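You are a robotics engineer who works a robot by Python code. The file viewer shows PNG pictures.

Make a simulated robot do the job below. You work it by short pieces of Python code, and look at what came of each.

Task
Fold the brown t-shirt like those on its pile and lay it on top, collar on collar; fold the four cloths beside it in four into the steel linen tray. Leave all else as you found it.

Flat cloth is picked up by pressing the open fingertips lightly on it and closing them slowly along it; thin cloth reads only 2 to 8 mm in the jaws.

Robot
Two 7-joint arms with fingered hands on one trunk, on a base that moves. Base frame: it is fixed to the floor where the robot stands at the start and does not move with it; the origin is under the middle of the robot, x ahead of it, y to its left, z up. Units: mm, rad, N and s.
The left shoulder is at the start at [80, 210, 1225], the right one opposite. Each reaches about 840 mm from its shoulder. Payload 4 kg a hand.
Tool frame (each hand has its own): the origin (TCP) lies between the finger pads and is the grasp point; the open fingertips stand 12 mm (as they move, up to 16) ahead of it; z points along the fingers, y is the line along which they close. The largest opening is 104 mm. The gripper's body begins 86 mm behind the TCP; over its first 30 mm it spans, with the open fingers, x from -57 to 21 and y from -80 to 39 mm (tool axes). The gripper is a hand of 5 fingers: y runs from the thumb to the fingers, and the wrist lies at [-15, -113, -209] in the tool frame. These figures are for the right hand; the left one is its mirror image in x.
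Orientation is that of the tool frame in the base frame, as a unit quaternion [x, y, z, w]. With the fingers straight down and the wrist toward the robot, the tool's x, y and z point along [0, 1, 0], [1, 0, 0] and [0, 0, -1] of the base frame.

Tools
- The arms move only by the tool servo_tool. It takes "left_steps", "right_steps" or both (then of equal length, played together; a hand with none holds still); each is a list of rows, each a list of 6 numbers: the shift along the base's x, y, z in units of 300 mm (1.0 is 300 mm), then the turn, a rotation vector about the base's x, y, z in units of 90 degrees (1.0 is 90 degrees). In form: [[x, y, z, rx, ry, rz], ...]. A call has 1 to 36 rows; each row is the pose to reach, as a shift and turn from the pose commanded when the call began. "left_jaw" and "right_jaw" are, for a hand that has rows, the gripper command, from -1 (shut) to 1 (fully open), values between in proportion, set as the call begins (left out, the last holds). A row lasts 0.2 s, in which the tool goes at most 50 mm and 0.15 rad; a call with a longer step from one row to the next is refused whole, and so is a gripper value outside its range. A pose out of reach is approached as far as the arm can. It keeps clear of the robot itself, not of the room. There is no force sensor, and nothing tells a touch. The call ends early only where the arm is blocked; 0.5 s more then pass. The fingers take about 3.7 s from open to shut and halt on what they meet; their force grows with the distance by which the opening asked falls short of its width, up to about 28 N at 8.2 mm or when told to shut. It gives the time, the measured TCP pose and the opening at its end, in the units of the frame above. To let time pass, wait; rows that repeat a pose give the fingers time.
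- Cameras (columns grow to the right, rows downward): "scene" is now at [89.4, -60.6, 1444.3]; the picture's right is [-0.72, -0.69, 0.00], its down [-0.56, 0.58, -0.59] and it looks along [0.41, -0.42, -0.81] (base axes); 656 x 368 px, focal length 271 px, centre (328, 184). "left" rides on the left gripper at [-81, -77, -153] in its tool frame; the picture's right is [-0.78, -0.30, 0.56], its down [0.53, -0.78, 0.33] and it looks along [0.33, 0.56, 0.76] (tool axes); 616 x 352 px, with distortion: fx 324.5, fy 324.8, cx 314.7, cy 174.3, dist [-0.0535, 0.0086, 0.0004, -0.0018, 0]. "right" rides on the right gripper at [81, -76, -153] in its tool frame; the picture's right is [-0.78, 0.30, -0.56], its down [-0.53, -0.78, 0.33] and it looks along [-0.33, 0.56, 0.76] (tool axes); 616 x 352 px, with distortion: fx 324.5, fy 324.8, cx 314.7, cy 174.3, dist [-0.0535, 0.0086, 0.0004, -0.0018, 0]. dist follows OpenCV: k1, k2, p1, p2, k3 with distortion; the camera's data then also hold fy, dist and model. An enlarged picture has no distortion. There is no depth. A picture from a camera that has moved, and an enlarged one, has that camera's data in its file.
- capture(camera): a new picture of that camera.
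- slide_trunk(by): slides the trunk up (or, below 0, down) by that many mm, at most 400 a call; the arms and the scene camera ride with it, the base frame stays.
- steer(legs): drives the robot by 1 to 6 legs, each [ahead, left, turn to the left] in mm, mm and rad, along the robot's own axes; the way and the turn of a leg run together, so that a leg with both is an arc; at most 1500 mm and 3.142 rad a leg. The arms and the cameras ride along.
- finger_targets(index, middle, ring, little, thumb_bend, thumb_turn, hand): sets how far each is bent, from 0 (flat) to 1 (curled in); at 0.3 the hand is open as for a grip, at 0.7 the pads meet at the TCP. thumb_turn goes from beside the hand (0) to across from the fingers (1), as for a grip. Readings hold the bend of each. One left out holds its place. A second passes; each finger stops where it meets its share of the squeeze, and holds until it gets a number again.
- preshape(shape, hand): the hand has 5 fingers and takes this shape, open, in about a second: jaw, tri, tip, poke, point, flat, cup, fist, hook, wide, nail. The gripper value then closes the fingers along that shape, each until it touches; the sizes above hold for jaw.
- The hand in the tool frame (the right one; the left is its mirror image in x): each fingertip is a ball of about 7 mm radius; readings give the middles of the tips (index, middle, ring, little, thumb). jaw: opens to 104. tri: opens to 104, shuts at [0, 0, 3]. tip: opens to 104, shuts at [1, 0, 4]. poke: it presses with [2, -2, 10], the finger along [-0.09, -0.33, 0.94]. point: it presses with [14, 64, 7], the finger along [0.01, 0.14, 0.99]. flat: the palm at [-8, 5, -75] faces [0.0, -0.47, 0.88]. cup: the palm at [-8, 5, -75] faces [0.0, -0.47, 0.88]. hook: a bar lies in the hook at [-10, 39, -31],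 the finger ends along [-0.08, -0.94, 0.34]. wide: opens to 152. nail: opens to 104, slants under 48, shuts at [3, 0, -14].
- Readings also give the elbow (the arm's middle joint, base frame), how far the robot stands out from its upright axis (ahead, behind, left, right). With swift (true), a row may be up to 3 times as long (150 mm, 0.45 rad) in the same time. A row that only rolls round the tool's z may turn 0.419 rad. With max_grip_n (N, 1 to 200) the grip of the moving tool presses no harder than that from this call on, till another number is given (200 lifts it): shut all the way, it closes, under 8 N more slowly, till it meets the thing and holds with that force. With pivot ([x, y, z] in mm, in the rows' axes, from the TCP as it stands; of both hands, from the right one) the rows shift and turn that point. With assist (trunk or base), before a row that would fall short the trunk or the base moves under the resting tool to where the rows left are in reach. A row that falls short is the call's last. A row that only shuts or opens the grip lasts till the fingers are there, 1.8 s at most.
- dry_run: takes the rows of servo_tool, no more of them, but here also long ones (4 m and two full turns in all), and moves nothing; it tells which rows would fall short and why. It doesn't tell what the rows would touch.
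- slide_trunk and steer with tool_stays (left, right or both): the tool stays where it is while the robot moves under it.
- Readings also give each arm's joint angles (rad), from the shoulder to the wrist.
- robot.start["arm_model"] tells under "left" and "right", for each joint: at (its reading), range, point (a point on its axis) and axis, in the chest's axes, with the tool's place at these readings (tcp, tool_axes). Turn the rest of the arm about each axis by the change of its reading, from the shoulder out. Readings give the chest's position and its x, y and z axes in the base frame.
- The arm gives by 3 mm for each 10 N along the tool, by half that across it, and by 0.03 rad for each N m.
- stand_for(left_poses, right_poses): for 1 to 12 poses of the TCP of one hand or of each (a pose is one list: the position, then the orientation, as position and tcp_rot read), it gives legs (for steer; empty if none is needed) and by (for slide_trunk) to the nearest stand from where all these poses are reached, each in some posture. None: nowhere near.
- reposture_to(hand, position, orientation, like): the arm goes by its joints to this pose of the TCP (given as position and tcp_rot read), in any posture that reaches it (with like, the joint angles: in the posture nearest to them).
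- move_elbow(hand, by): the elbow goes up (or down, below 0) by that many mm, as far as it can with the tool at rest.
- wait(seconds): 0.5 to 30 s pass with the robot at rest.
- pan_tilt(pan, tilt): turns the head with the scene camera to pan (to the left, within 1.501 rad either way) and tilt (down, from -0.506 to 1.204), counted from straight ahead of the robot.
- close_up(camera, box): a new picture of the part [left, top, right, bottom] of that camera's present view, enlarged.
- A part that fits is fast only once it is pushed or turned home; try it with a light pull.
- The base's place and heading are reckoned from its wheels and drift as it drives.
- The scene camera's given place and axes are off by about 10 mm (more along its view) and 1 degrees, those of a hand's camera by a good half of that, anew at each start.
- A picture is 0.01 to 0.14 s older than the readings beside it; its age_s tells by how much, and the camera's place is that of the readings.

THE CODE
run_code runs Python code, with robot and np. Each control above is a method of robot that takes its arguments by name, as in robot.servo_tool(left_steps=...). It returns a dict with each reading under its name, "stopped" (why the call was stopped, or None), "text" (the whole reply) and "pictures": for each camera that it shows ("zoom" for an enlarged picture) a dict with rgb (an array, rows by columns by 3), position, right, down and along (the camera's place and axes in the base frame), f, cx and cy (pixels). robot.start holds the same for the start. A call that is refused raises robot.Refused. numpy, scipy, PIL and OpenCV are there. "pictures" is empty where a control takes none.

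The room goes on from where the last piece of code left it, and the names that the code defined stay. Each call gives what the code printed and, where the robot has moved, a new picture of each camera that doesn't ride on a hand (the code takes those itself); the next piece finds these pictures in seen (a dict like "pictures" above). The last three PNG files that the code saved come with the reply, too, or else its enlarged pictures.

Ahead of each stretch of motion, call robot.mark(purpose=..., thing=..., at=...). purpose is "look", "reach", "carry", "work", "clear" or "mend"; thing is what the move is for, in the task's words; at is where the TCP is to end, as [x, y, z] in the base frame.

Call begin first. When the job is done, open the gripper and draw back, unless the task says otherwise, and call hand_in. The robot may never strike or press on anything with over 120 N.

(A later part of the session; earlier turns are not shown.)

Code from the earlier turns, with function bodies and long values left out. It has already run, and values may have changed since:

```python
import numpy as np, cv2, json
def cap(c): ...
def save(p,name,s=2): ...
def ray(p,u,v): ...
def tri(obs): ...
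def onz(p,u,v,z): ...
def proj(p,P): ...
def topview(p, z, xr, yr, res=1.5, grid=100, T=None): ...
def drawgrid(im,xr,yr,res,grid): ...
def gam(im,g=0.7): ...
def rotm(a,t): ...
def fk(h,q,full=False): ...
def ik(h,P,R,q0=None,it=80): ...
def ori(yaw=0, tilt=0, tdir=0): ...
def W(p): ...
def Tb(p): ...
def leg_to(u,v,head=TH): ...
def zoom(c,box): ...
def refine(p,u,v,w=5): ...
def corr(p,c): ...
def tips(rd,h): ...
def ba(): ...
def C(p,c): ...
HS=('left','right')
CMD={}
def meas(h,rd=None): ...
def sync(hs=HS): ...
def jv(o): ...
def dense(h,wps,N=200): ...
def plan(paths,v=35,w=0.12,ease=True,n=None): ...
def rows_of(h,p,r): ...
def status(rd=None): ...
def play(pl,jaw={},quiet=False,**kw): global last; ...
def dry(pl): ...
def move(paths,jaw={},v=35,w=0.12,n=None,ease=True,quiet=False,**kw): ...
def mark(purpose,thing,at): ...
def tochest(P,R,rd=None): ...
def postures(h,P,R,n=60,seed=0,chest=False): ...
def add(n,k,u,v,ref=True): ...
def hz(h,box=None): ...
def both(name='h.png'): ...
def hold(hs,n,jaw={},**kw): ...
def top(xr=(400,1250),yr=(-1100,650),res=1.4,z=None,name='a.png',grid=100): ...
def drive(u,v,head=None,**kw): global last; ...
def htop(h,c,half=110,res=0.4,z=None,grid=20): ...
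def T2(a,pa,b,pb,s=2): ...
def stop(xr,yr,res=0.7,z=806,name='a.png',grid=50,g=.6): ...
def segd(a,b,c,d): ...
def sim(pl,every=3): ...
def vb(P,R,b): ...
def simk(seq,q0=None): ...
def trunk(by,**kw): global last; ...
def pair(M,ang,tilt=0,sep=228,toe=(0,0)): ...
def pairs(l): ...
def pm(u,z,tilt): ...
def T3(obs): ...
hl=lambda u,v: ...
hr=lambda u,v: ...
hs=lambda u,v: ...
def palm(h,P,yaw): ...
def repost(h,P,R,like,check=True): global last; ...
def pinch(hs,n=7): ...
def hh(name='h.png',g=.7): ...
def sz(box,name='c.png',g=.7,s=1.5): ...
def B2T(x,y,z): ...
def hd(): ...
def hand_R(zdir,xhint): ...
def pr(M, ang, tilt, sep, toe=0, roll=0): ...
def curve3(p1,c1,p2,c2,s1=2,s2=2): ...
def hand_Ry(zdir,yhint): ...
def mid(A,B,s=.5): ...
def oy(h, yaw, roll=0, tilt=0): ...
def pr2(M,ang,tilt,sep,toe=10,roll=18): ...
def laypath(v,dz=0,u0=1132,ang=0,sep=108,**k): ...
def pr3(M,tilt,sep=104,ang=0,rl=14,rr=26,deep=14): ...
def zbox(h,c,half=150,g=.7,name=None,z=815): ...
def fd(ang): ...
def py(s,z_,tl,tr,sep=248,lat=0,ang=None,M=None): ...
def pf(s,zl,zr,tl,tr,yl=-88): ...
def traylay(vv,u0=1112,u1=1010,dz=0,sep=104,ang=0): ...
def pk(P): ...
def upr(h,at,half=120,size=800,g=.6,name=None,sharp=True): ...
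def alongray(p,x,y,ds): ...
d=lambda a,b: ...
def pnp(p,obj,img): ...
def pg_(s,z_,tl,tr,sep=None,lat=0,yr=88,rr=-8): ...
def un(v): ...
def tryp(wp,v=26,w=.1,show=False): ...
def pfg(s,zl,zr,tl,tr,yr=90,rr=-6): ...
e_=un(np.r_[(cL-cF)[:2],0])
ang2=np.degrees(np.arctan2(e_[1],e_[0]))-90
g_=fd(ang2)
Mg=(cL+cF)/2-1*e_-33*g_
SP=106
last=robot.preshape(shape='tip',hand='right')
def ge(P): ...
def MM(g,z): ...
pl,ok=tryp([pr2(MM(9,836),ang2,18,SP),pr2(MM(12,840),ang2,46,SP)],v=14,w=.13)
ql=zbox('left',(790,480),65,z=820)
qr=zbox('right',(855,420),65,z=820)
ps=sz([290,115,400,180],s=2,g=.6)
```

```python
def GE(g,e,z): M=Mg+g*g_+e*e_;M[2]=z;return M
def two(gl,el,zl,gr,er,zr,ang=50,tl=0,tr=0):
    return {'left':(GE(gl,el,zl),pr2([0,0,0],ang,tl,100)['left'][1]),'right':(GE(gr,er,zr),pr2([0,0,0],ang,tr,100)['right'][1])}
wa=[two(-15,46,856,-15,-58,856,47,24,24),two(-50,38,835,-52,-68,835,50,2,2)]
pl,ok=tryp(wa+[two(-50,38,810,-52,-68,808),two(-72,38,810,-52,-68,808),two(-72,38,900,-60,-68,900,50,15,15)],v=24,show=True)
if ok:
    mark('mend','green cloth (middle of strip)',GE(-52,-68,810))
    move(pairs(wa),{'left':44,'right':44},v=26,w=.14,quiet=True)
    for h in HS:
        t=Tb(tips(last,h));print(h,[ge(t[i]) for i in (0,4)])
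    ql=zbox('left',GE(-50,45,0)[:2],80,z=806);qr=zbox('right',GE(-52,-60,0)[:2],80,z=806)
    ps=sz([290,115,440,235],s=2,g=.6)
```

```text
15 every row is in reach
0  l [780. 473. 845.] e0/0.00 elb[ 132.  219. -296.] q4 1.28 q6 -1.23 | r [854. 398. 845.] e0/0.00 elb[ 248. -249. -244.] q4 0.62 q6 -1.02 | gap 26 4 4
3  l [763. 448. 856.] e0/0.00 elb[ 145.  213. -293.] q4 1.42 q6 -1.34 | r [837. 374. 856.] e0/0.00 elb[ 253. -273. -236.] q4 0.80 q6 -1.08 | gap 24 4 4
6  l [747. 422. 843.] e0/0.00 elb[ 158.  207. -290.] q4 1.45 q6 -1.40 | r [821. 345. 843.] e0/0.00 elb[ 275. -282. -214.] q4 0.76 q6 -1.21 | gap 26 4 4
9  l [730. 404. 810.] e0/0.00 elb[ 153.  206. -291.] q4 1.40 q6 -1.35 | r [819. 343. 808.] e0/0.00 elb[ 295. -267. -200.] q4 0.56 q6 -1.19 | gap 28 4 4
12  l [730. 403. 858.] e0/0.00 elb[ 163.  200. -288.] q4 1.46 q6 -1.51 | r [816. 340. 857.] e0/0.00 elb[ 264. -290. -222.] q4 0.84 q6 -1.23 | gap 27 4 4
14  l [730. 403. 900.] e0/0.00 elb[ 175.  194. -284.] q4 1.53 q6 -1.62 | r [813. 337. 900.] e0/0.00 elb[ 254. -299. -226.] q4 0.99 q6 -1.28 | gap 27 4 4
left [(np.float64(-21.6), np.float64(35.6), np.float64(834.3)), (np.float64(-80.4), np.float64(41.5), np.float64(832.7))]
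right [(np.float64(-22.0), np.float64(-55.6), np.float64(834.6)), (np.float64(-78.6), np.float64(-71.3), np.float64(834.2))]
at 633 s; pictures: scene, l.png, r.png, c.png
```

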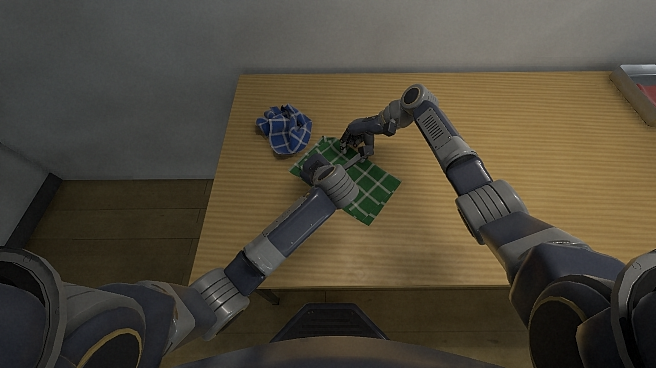

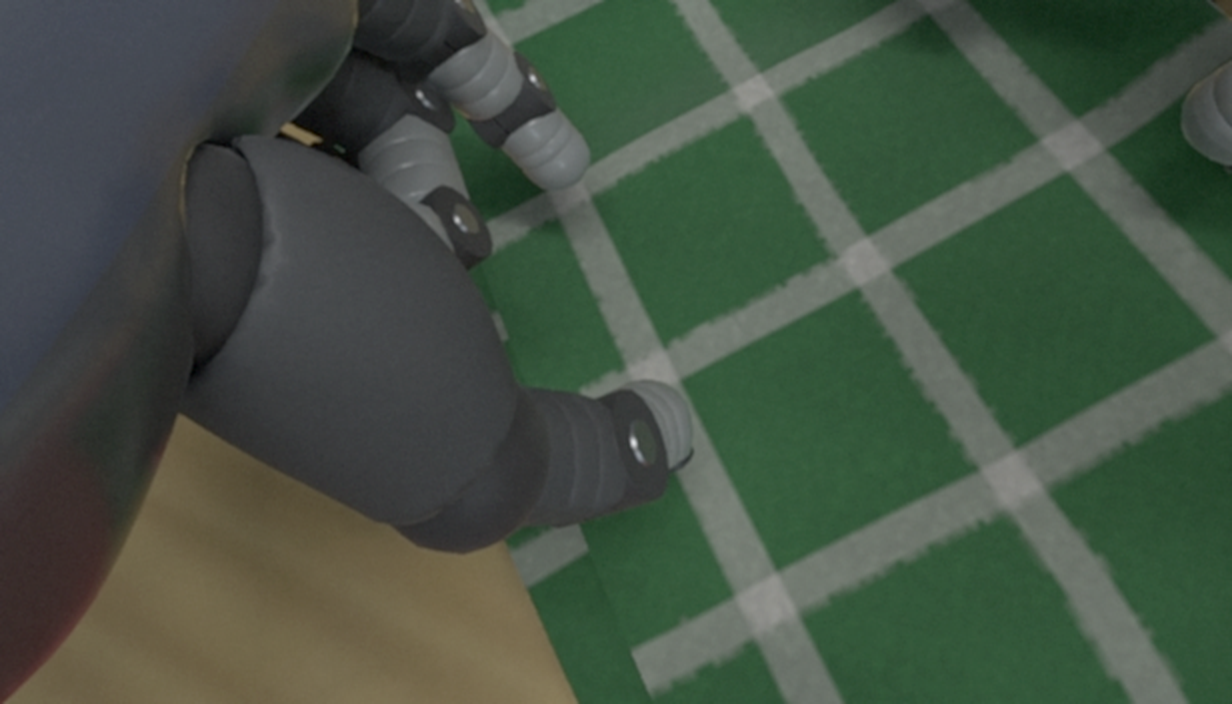

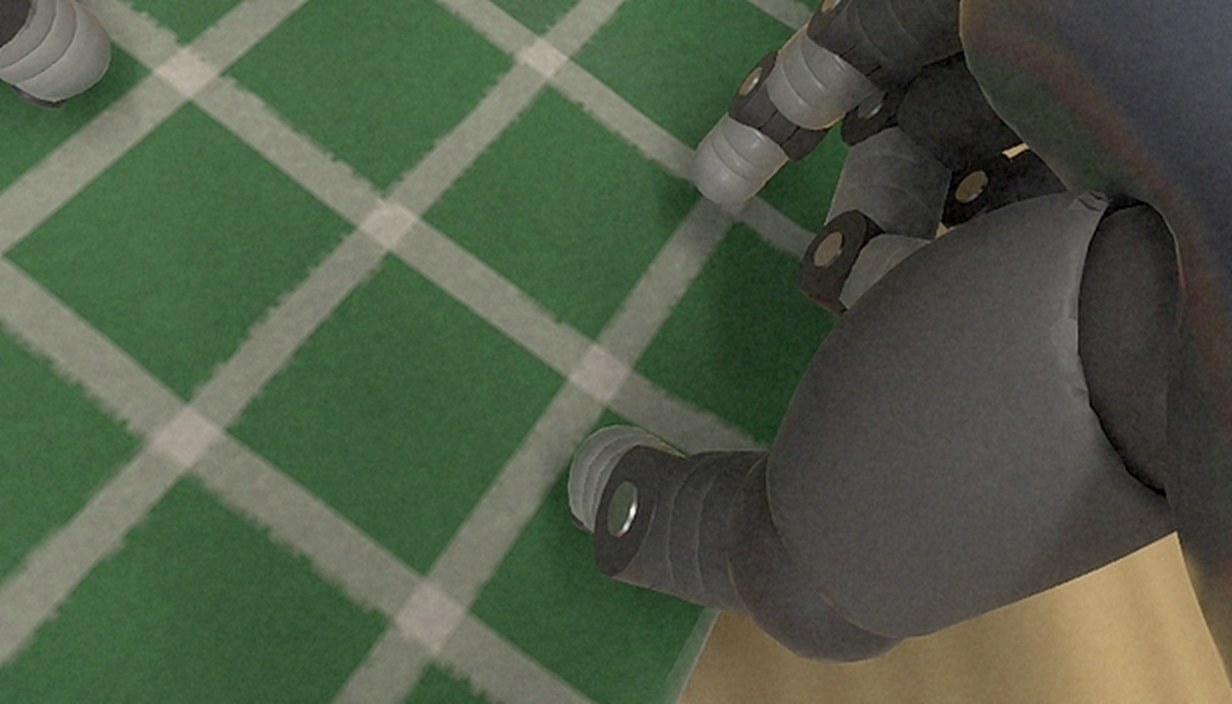

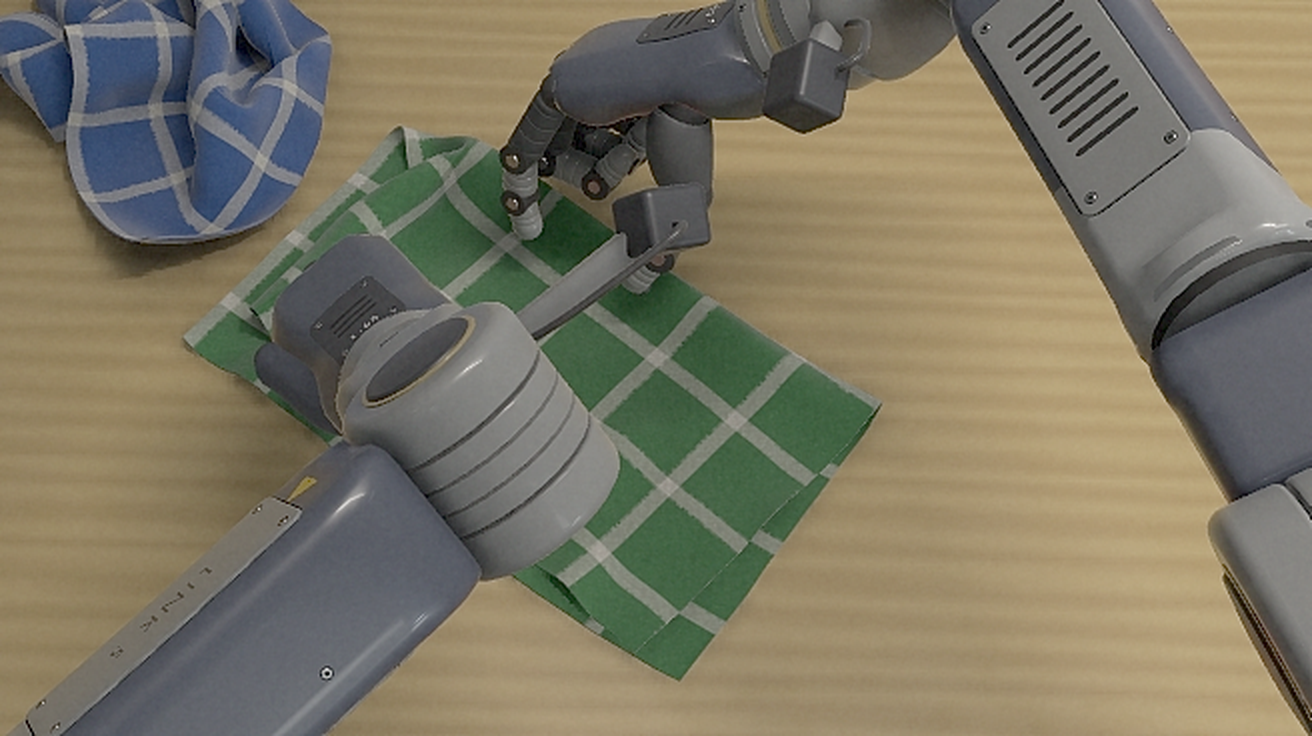

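```python
print(ge(Tb(onz(ql,575/2,545/2,803))),ge(Tb(onz(ql,643/2,670/2,805))),ge(Tb(onz(ql,655/2,372/2,805))),ge(Tb(onz(qr,597/2,372/2,806))))
move(pairs([two(-50,38,810,-52,-68,808)]),v=12,quiet=True)
for h in HS:
    t=Tb(tips(last,h));print(h,[ge(t[i]) for i in (0,4)])
move(pairs([two(-75,37,810,-52,-68,808,54)]),v=7,quiet=True)
for h in HS:
    t=Tb(tips(last,h));print(h,[ge(t[i]) for i in (0,4)])
ql=zbox('left',GE(-75,45,0)[:2],80,z=806);qr=zbox('right',GE(-52,-50,0)[:2],80,z=806)
ps=sz([290,115,440,235],s=2,g=.6)
```

```text
(np.float64(-82.9), np.float64(65.5), np.float64(803.0)) (np.float64(-108.5), np.float64(61.0), np.float64(805.0)) (np.float64(-59.5), np.float64(37.3), np.float64(805.0)) (np.float64(-56.5), np.float64(-59.6), np.float64(806.0))
left [(np.float64(-22.1), np.float64(36.6), np.float64(809.9)), (np.float64(-80.3), np.float64(40.4), np.float64(810.1))]
right [(np.float64(-21.6), np.float64(-55.7), np.float64(809.3)), (np.float64(-78.1), np.float64(-71.2), np.float64(810.6))]
left [(np.float64(-46.5), np.float64(36.4), np.float64(809.5)), (np.float64(-104.6), np.float64(38.7), np.float64(810.2))]
right [(np.float64(-21.9), np.float64(-55.7), np.float64(810.3)), (np.float64(-76.9), np.float64(-74.2), np.float64(811.1))]
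at 636 s; pictures: scene, l.png, r.png, c.png
```

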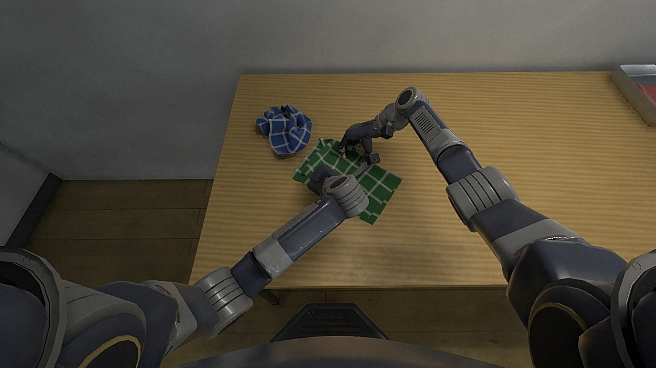

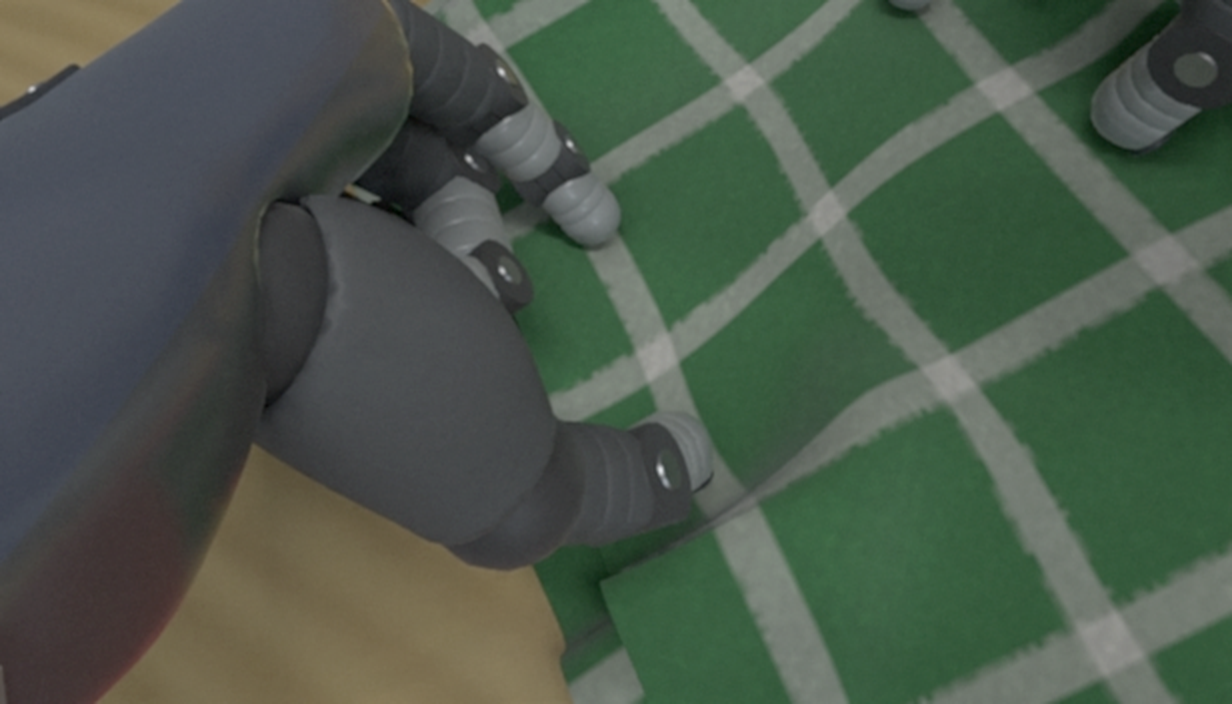

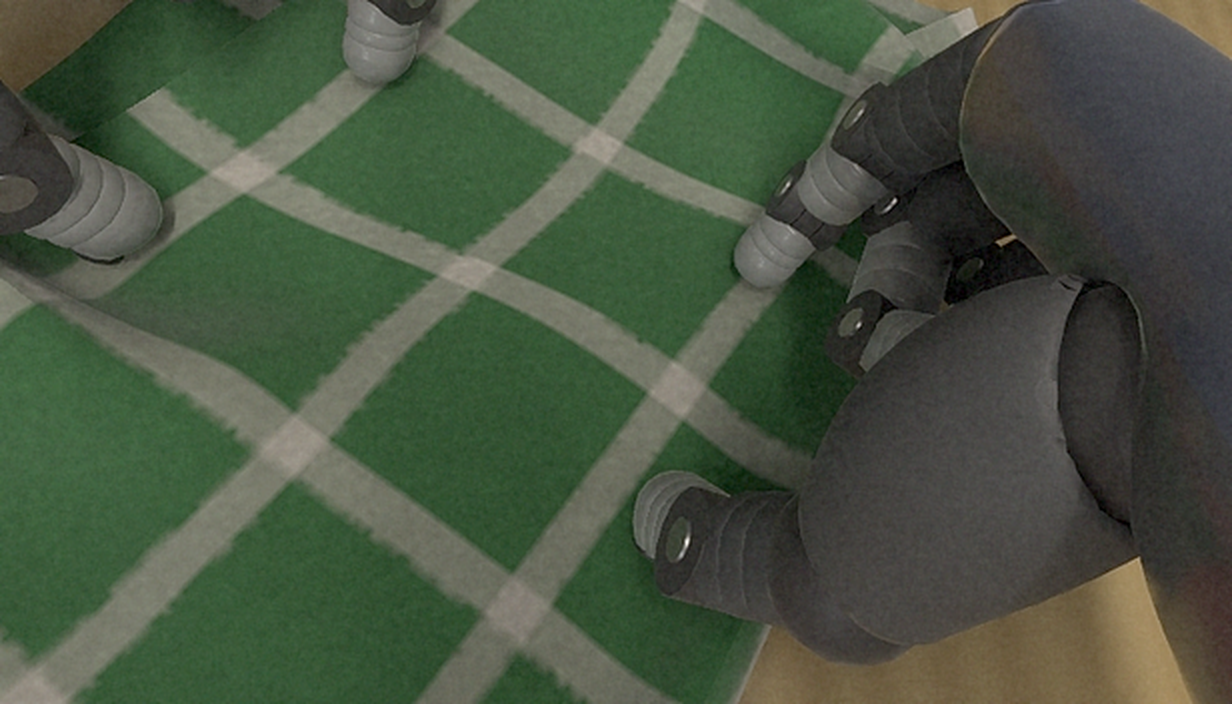

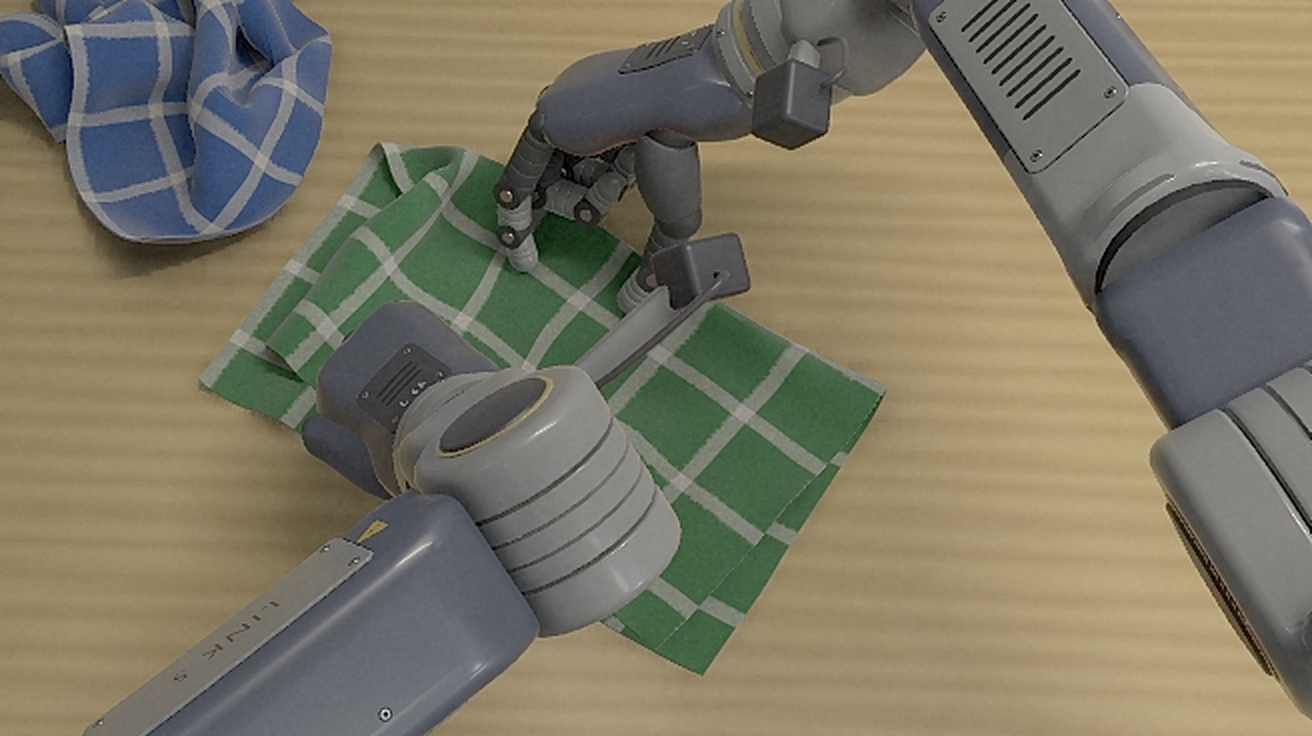

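```python
qr2=zbox('right',GE(-60,55,0)[:2],50,z=806)
for nm,xy in {'botedge1':(15,97),'botedge2':(88,25),'topedge1':(82,135),'topedge2':(250,22),'top s3':(147,100),'bot s3':(62,130),'bot s2':(262,10)}.items(): print(nm,ge(Tb(onz(qr,xy[0]/2,xy[1]/2,804))))
print('left cam: bot edge',ge(Tb(onz(ql,540/2,575/2,803))),'top edge',ge(Tb(onz(ql,603/2,555/2,805))),'top s3',ge(Tb(onz(ql,657/2,355/2,805))))
```

```text
botedge1 (np.float64(-99.5), np.float64(72.8), np.float64(804.0))
botedge2 (np.float64(-80.3), np.float64(79.9), np.float64(804.0))
topedge1 (np.float64(-96.4), np.float64(58.4), np.float64(804.0))
topedge2 (np.float64(-56.9), np.float64(61.9), np.float64(804.0))
top s3 (np.float64(-83.5), np.float64(57.9), np.float64(804.0))
bot s3 (np.float64(-98.1), np.float64(61.5), np.float64(804.0))
bot s2 (np.float64(-53.0), np.float64(63.0), np.float64(804.0))
left cam: bot edge (np.float64(-114.0), np.float64(70.0), np.float64(803.0)) top edge (np.float64(-115.6), np.float64(56.3), np.float64(805.0)) top s3 (np.float64(-82.2), np.float64(33.1), np.float64(805.0))
at 636 s; pictures: r.png
```

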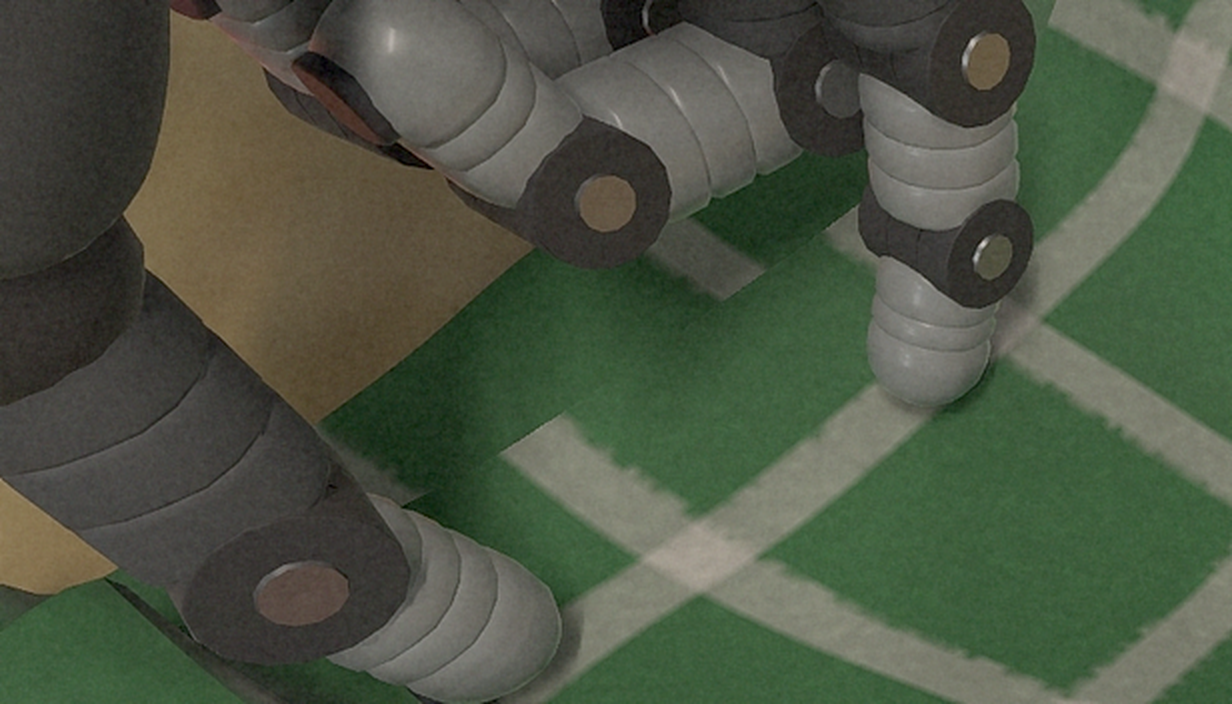

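```python
R0=CMD['right']
def lf(g,e,z,t=-7): return two(g,e,z,0,0,0,54,t)['left']
pl=plan({'left':[lf(-77,42,826,-3),lf(-86,74,826),lf(-86,74.5,812.5)]},v=13)
r=dry(pl)
if 'every row is in reach' in r['text']:
    play(pl,quiet=True)
    t=Tb(tips(last,'left'));print([ge(t[i]) for i in (0,4)])
    qr=zbox('right',GE(-60,55,0)[:2],50,z=806,name='b.png')
    move({'left':[lf(-65,69,812.5)]},v=7,quiet=True)
    t=Tb(tips(last,'left'));print([ge(t[i]) for i in (0,4)])
    qr2=zbox('right',GE(-60,45,0)[:2],60,z=806)
    ps=sz([290,115,440,235],s=2,g=.6)
```

```text
6 rows: every row is in reach
left fingertips at the last pose, as now bent (base frame): [[829.0, 125.0, 808.0], [793.0, 139.0, 857.0], [784.0, 154.0, 859.0], [779.0, 166.0, 862.0], [775.0, 104.0, 816.0]]
[(np.float64(-58.4), np.float64(74.7), np.float64(808.5)), (np.float64(-116.3), np.float64(76.9), np.float64(816.2))]
[(np.float64(-37.4), np.float64(68.4), np.float64(809.0)), (np.float64(-95.3), np.float64(70.6), np.float64(816.6))]
at 639 s; pictures: scene, b.png, r.png, c.png
```

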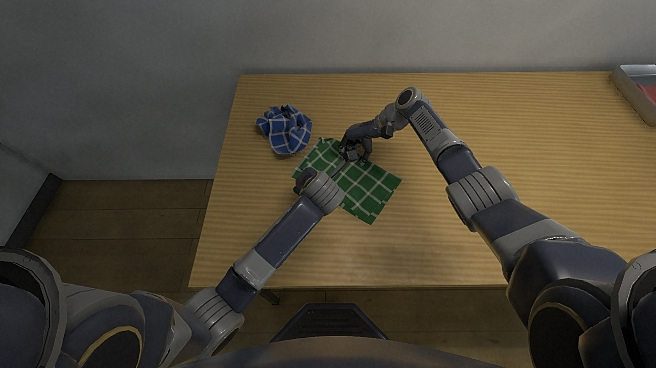

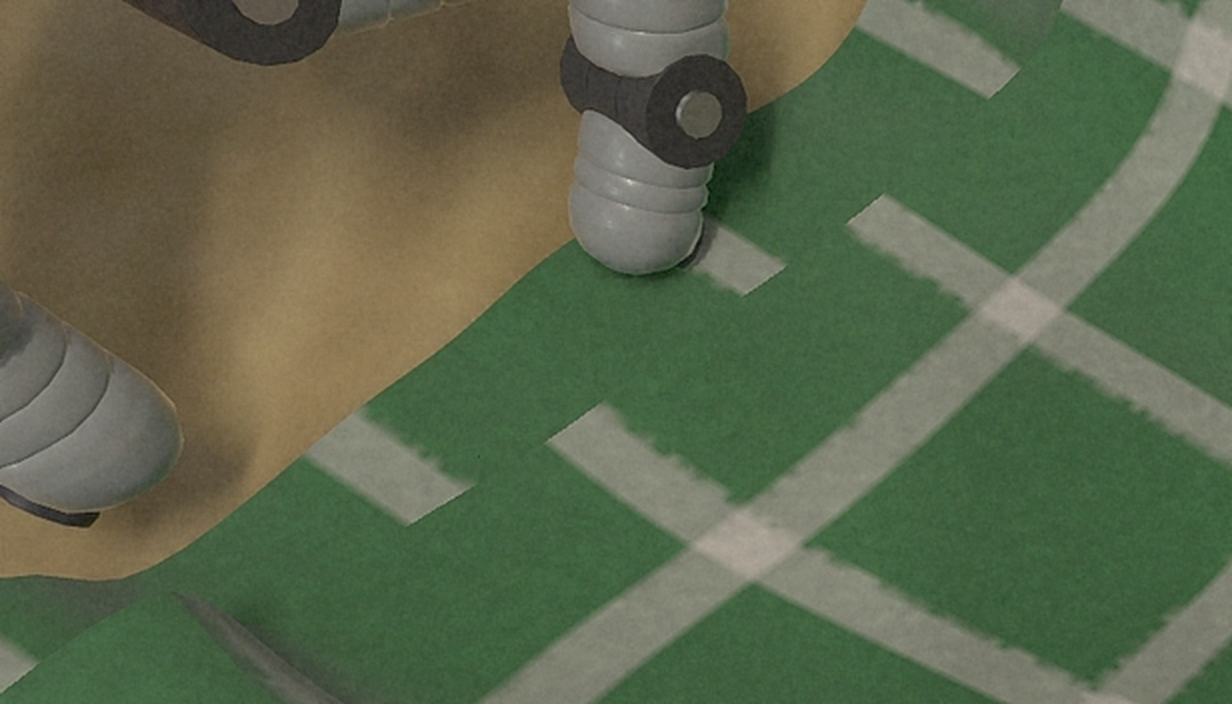

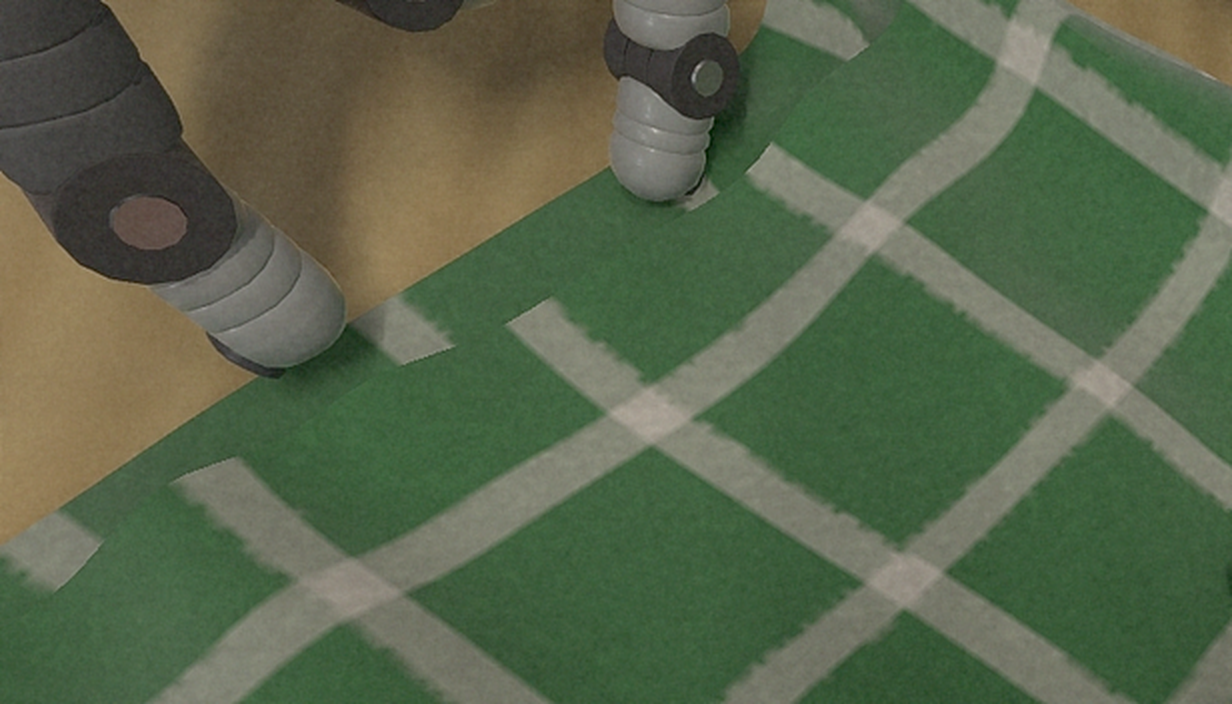

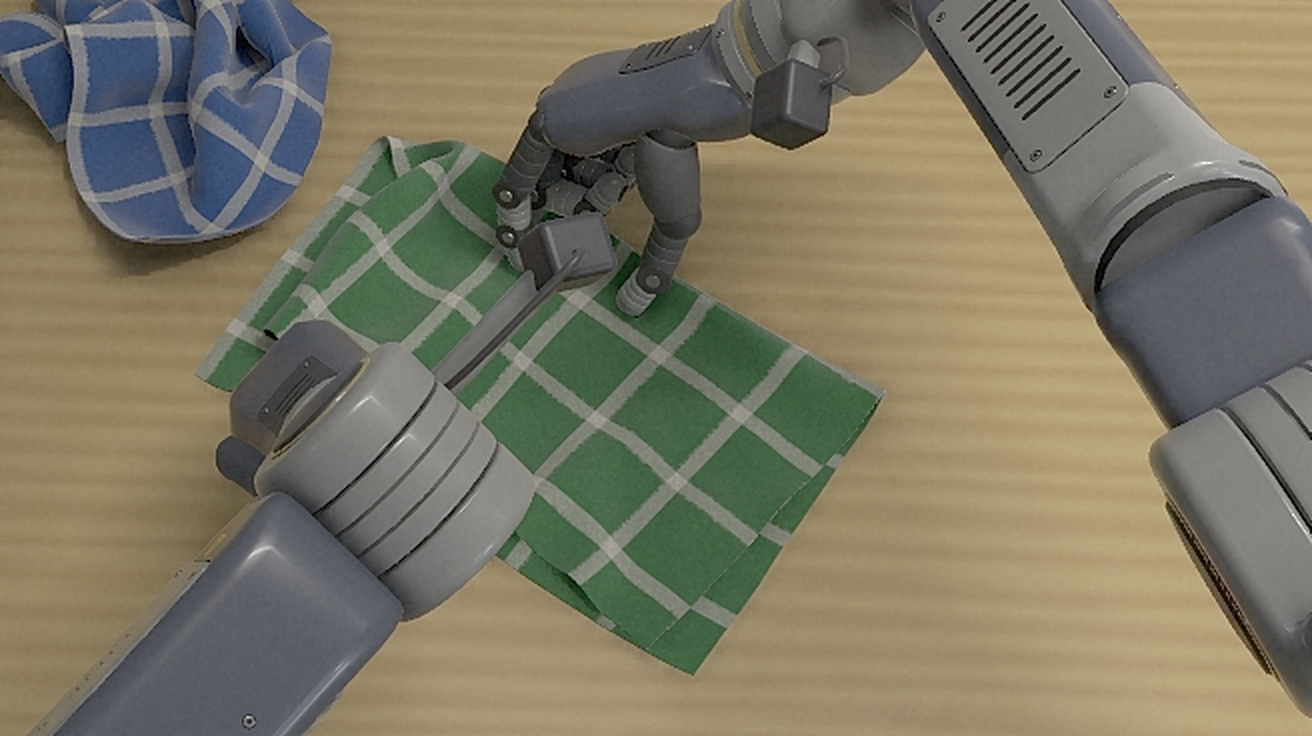

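```python
for nm,xy in {'top s3 x1':(648,415),'top s3 x2':(900,580),'top s3 edge':(530,312),'bot s3':(425,353),'top s2 edge':(762,160),'top s4 edge':(205,470),'bot s4':(75,565),'bot edge':(480,245)}.items(): print(nm,ge(Tb(onz(qr2,xy[0]/2,xy[1]/2,805))))
qr=zbox('right',GE(-52,-50,0)[:2],80,z=806)
```

```text
top s3 x1 (np.float64(-68.7), np.float64(31.9), np.float64(805.0))
top s3 x2 (np.float64(-61.9), np.float64(-13.6), np.float64(805.0))
top s3 edge (np.float64(-68.9), np.float64(57.3), np.float64(805.0))
bot s3 (np.float64(-83.9), np.float64(60.1), np.float64(805.0))
top s2 edge (np.float64(-21.4), np.float64(60.5), np.float64(805.0))
top s4 edge (np.float64(-114.2), np.float64(61.1), np.float64(805.0))
bot s4 (np.float64(-131.6), np.float64(58.4), np.float64(805.0))
bot edge (np.float64(-66.2), np.float64(72.0), np.float64(805.0))
at 639 s; pictures: r.png
```

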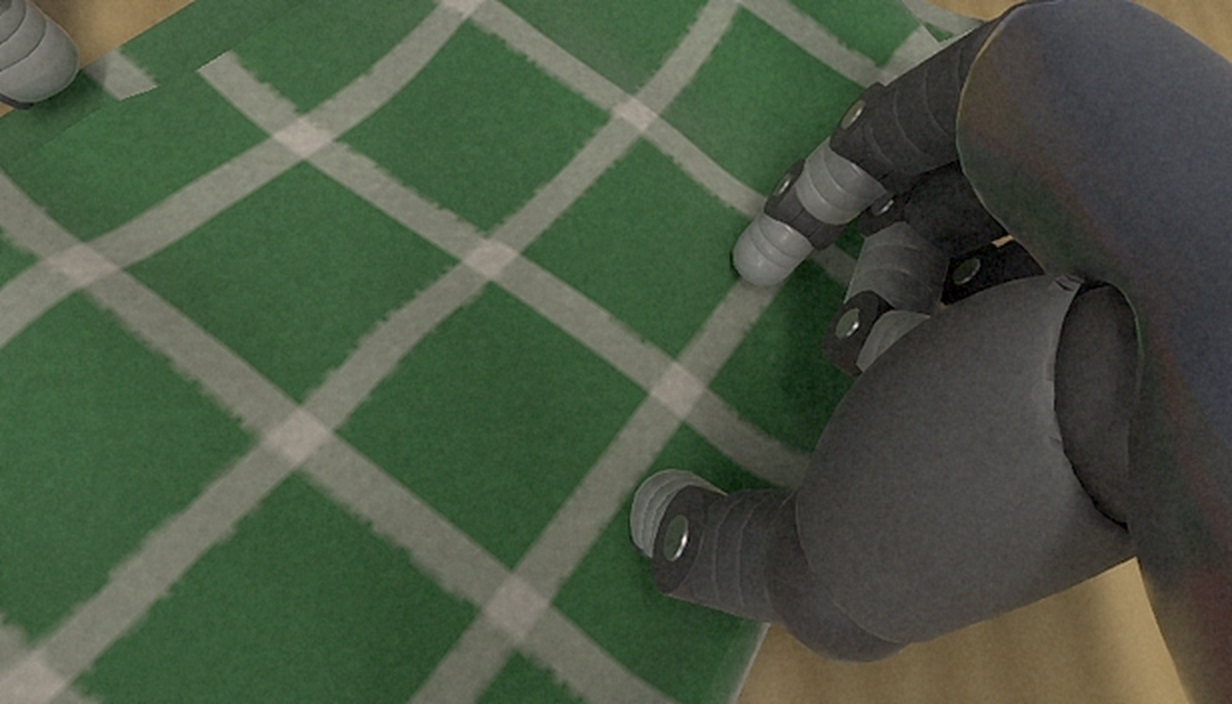

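```python
mark('reach','green cloth (middle of strip)',GE(-66,35,808))
move({'left':[lf(-65,64,828),lf(-66,37,826,-1),lf(-66,36,808,-.5)]},v=14,quiet=True)
for h in HS:
    t=Tb(tips(last,h));print(h,[ge(t[i]) for i in (0,4)])
mark('work','green cloth (pinch middle)',GE(-52,-68,808))
pinch(HS,10)
ql=zbox('left',GE(-66,36,0)[:2],70,z=810);qr=zbox('right',GE(-52,-50,0)[:2],80,z=810)
ps=sz([290,115,440,235],s=2,g=.6)
```

```text
left [(np.float64(-37.7), np.float64(35.6), np.float64(809.0)), (np.float64(-97.5), np.float64(37.3), np.float64(809.9))]
right [(np.float64(-21.9), np.float64(-54.2), np.float64(809.3)), (np.float64(-77.4), np.float64(-73.9), np.float64(810.9))]
left tips [-1.9, 2.1, 3.6] [8.7, -3.1, -53.9] [-0.4, -10.5, 2.9]
right tips [1.2, 7.6, 4.3] [-8.3, -3.7, -46.5] [1.7, -9.3, 3.3]
at 643 s; pictures: scene, l.png, r.png, c.png
```

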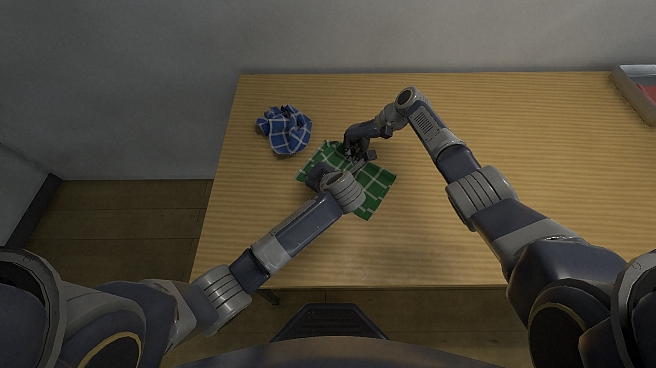

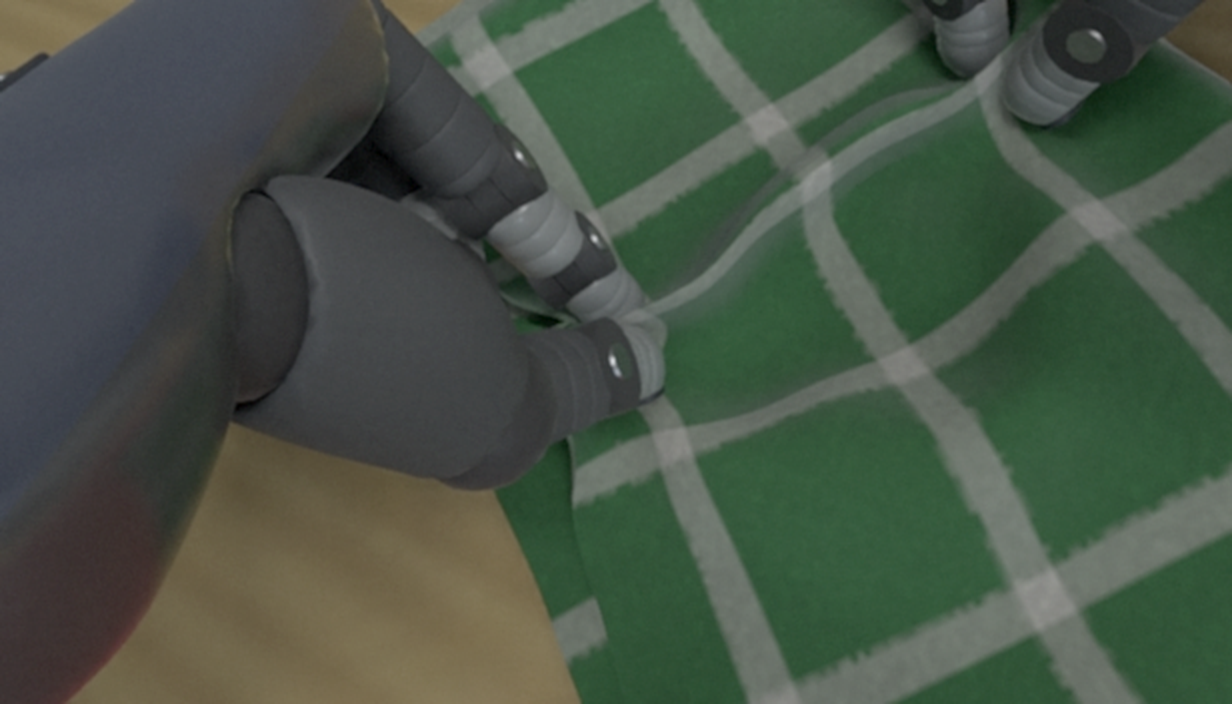

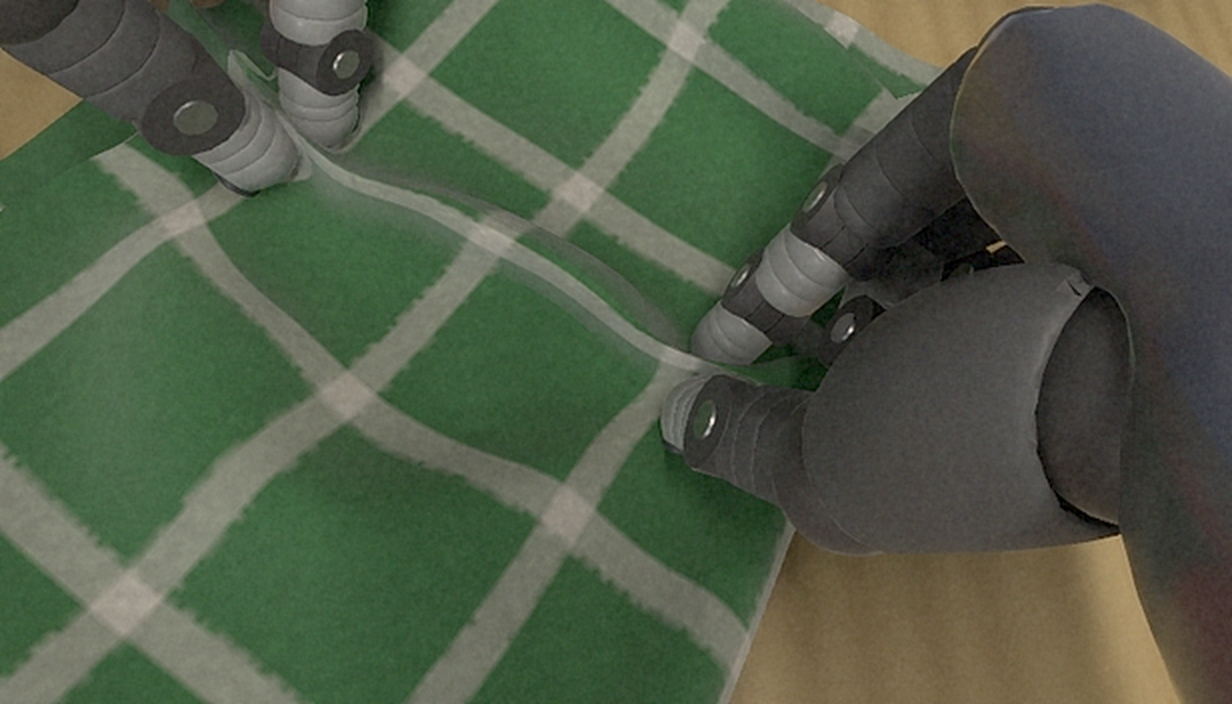

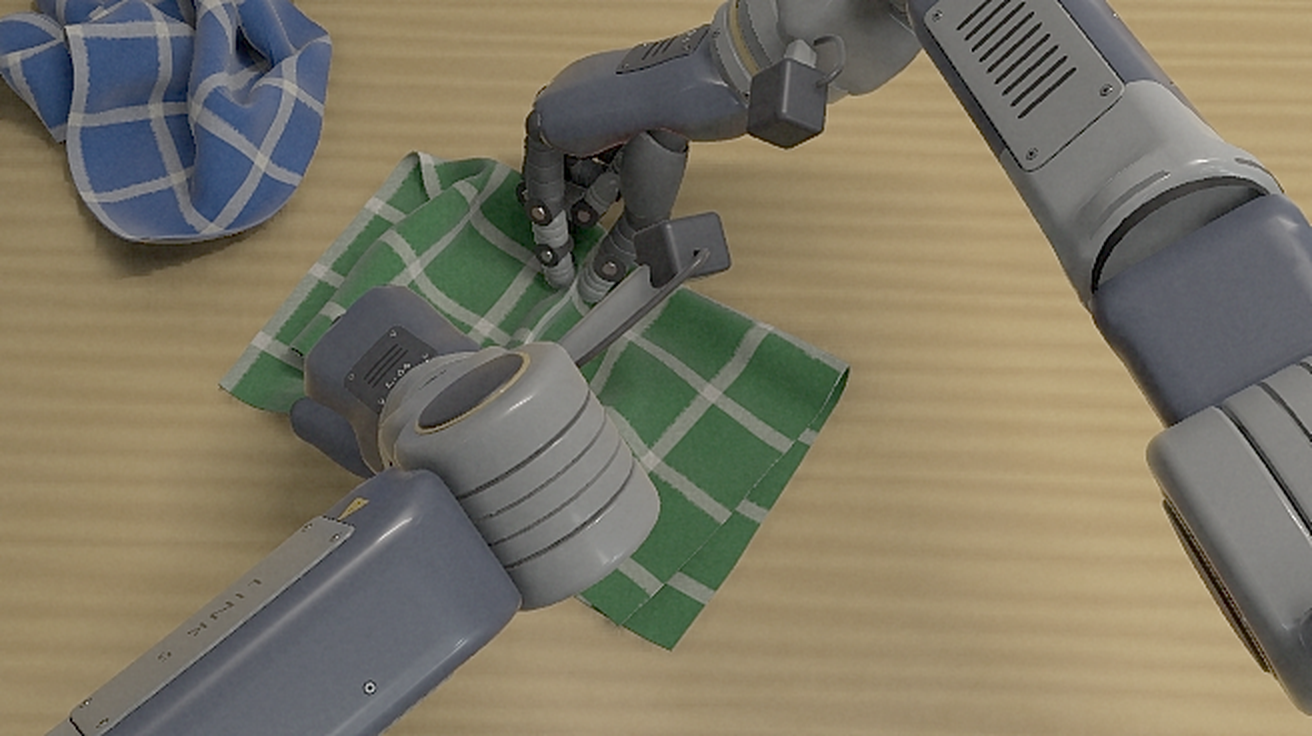

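```python
Mc=(CMD['left'][0]+CMD['right'][0])/2;dd=CMD['left'][0]-CMD['right'][0];SP=np.linalg.norm(dd);angc=np.degrees(np.arctan2(dd[1],dd[0]))-90;print(Mc,SP,angc)
mark('carry','green cloth',Mc+[0,0,80])
move(pairs([pr2(Mc+[0,0,75],angc-2,4,SP)]),v=20,quiet=True)
for h in HS: print(h,[last[h+'_fingertips'][i] for i in (0,4)])
ql=zbox('left',GE(-66,36,0)[:2],90,z=850);qr=zbox('right',GE(-52,-40,0)[:2],90,z=850)
ps=sz([290,115,440,235],s=2,g=.6)
```

```text
[777.29  374.384 808.   ] 104.93807697875911 52.65453711684302
left [[-1.9, 2.1, 3.6], [-0.4, -10.5, 2.9]]
right [[0.7, 5.8, 4.6], [1.6, -7.4, 4.3]]
at 645 s; pictures: scene, l.png, r.png, c.png
```

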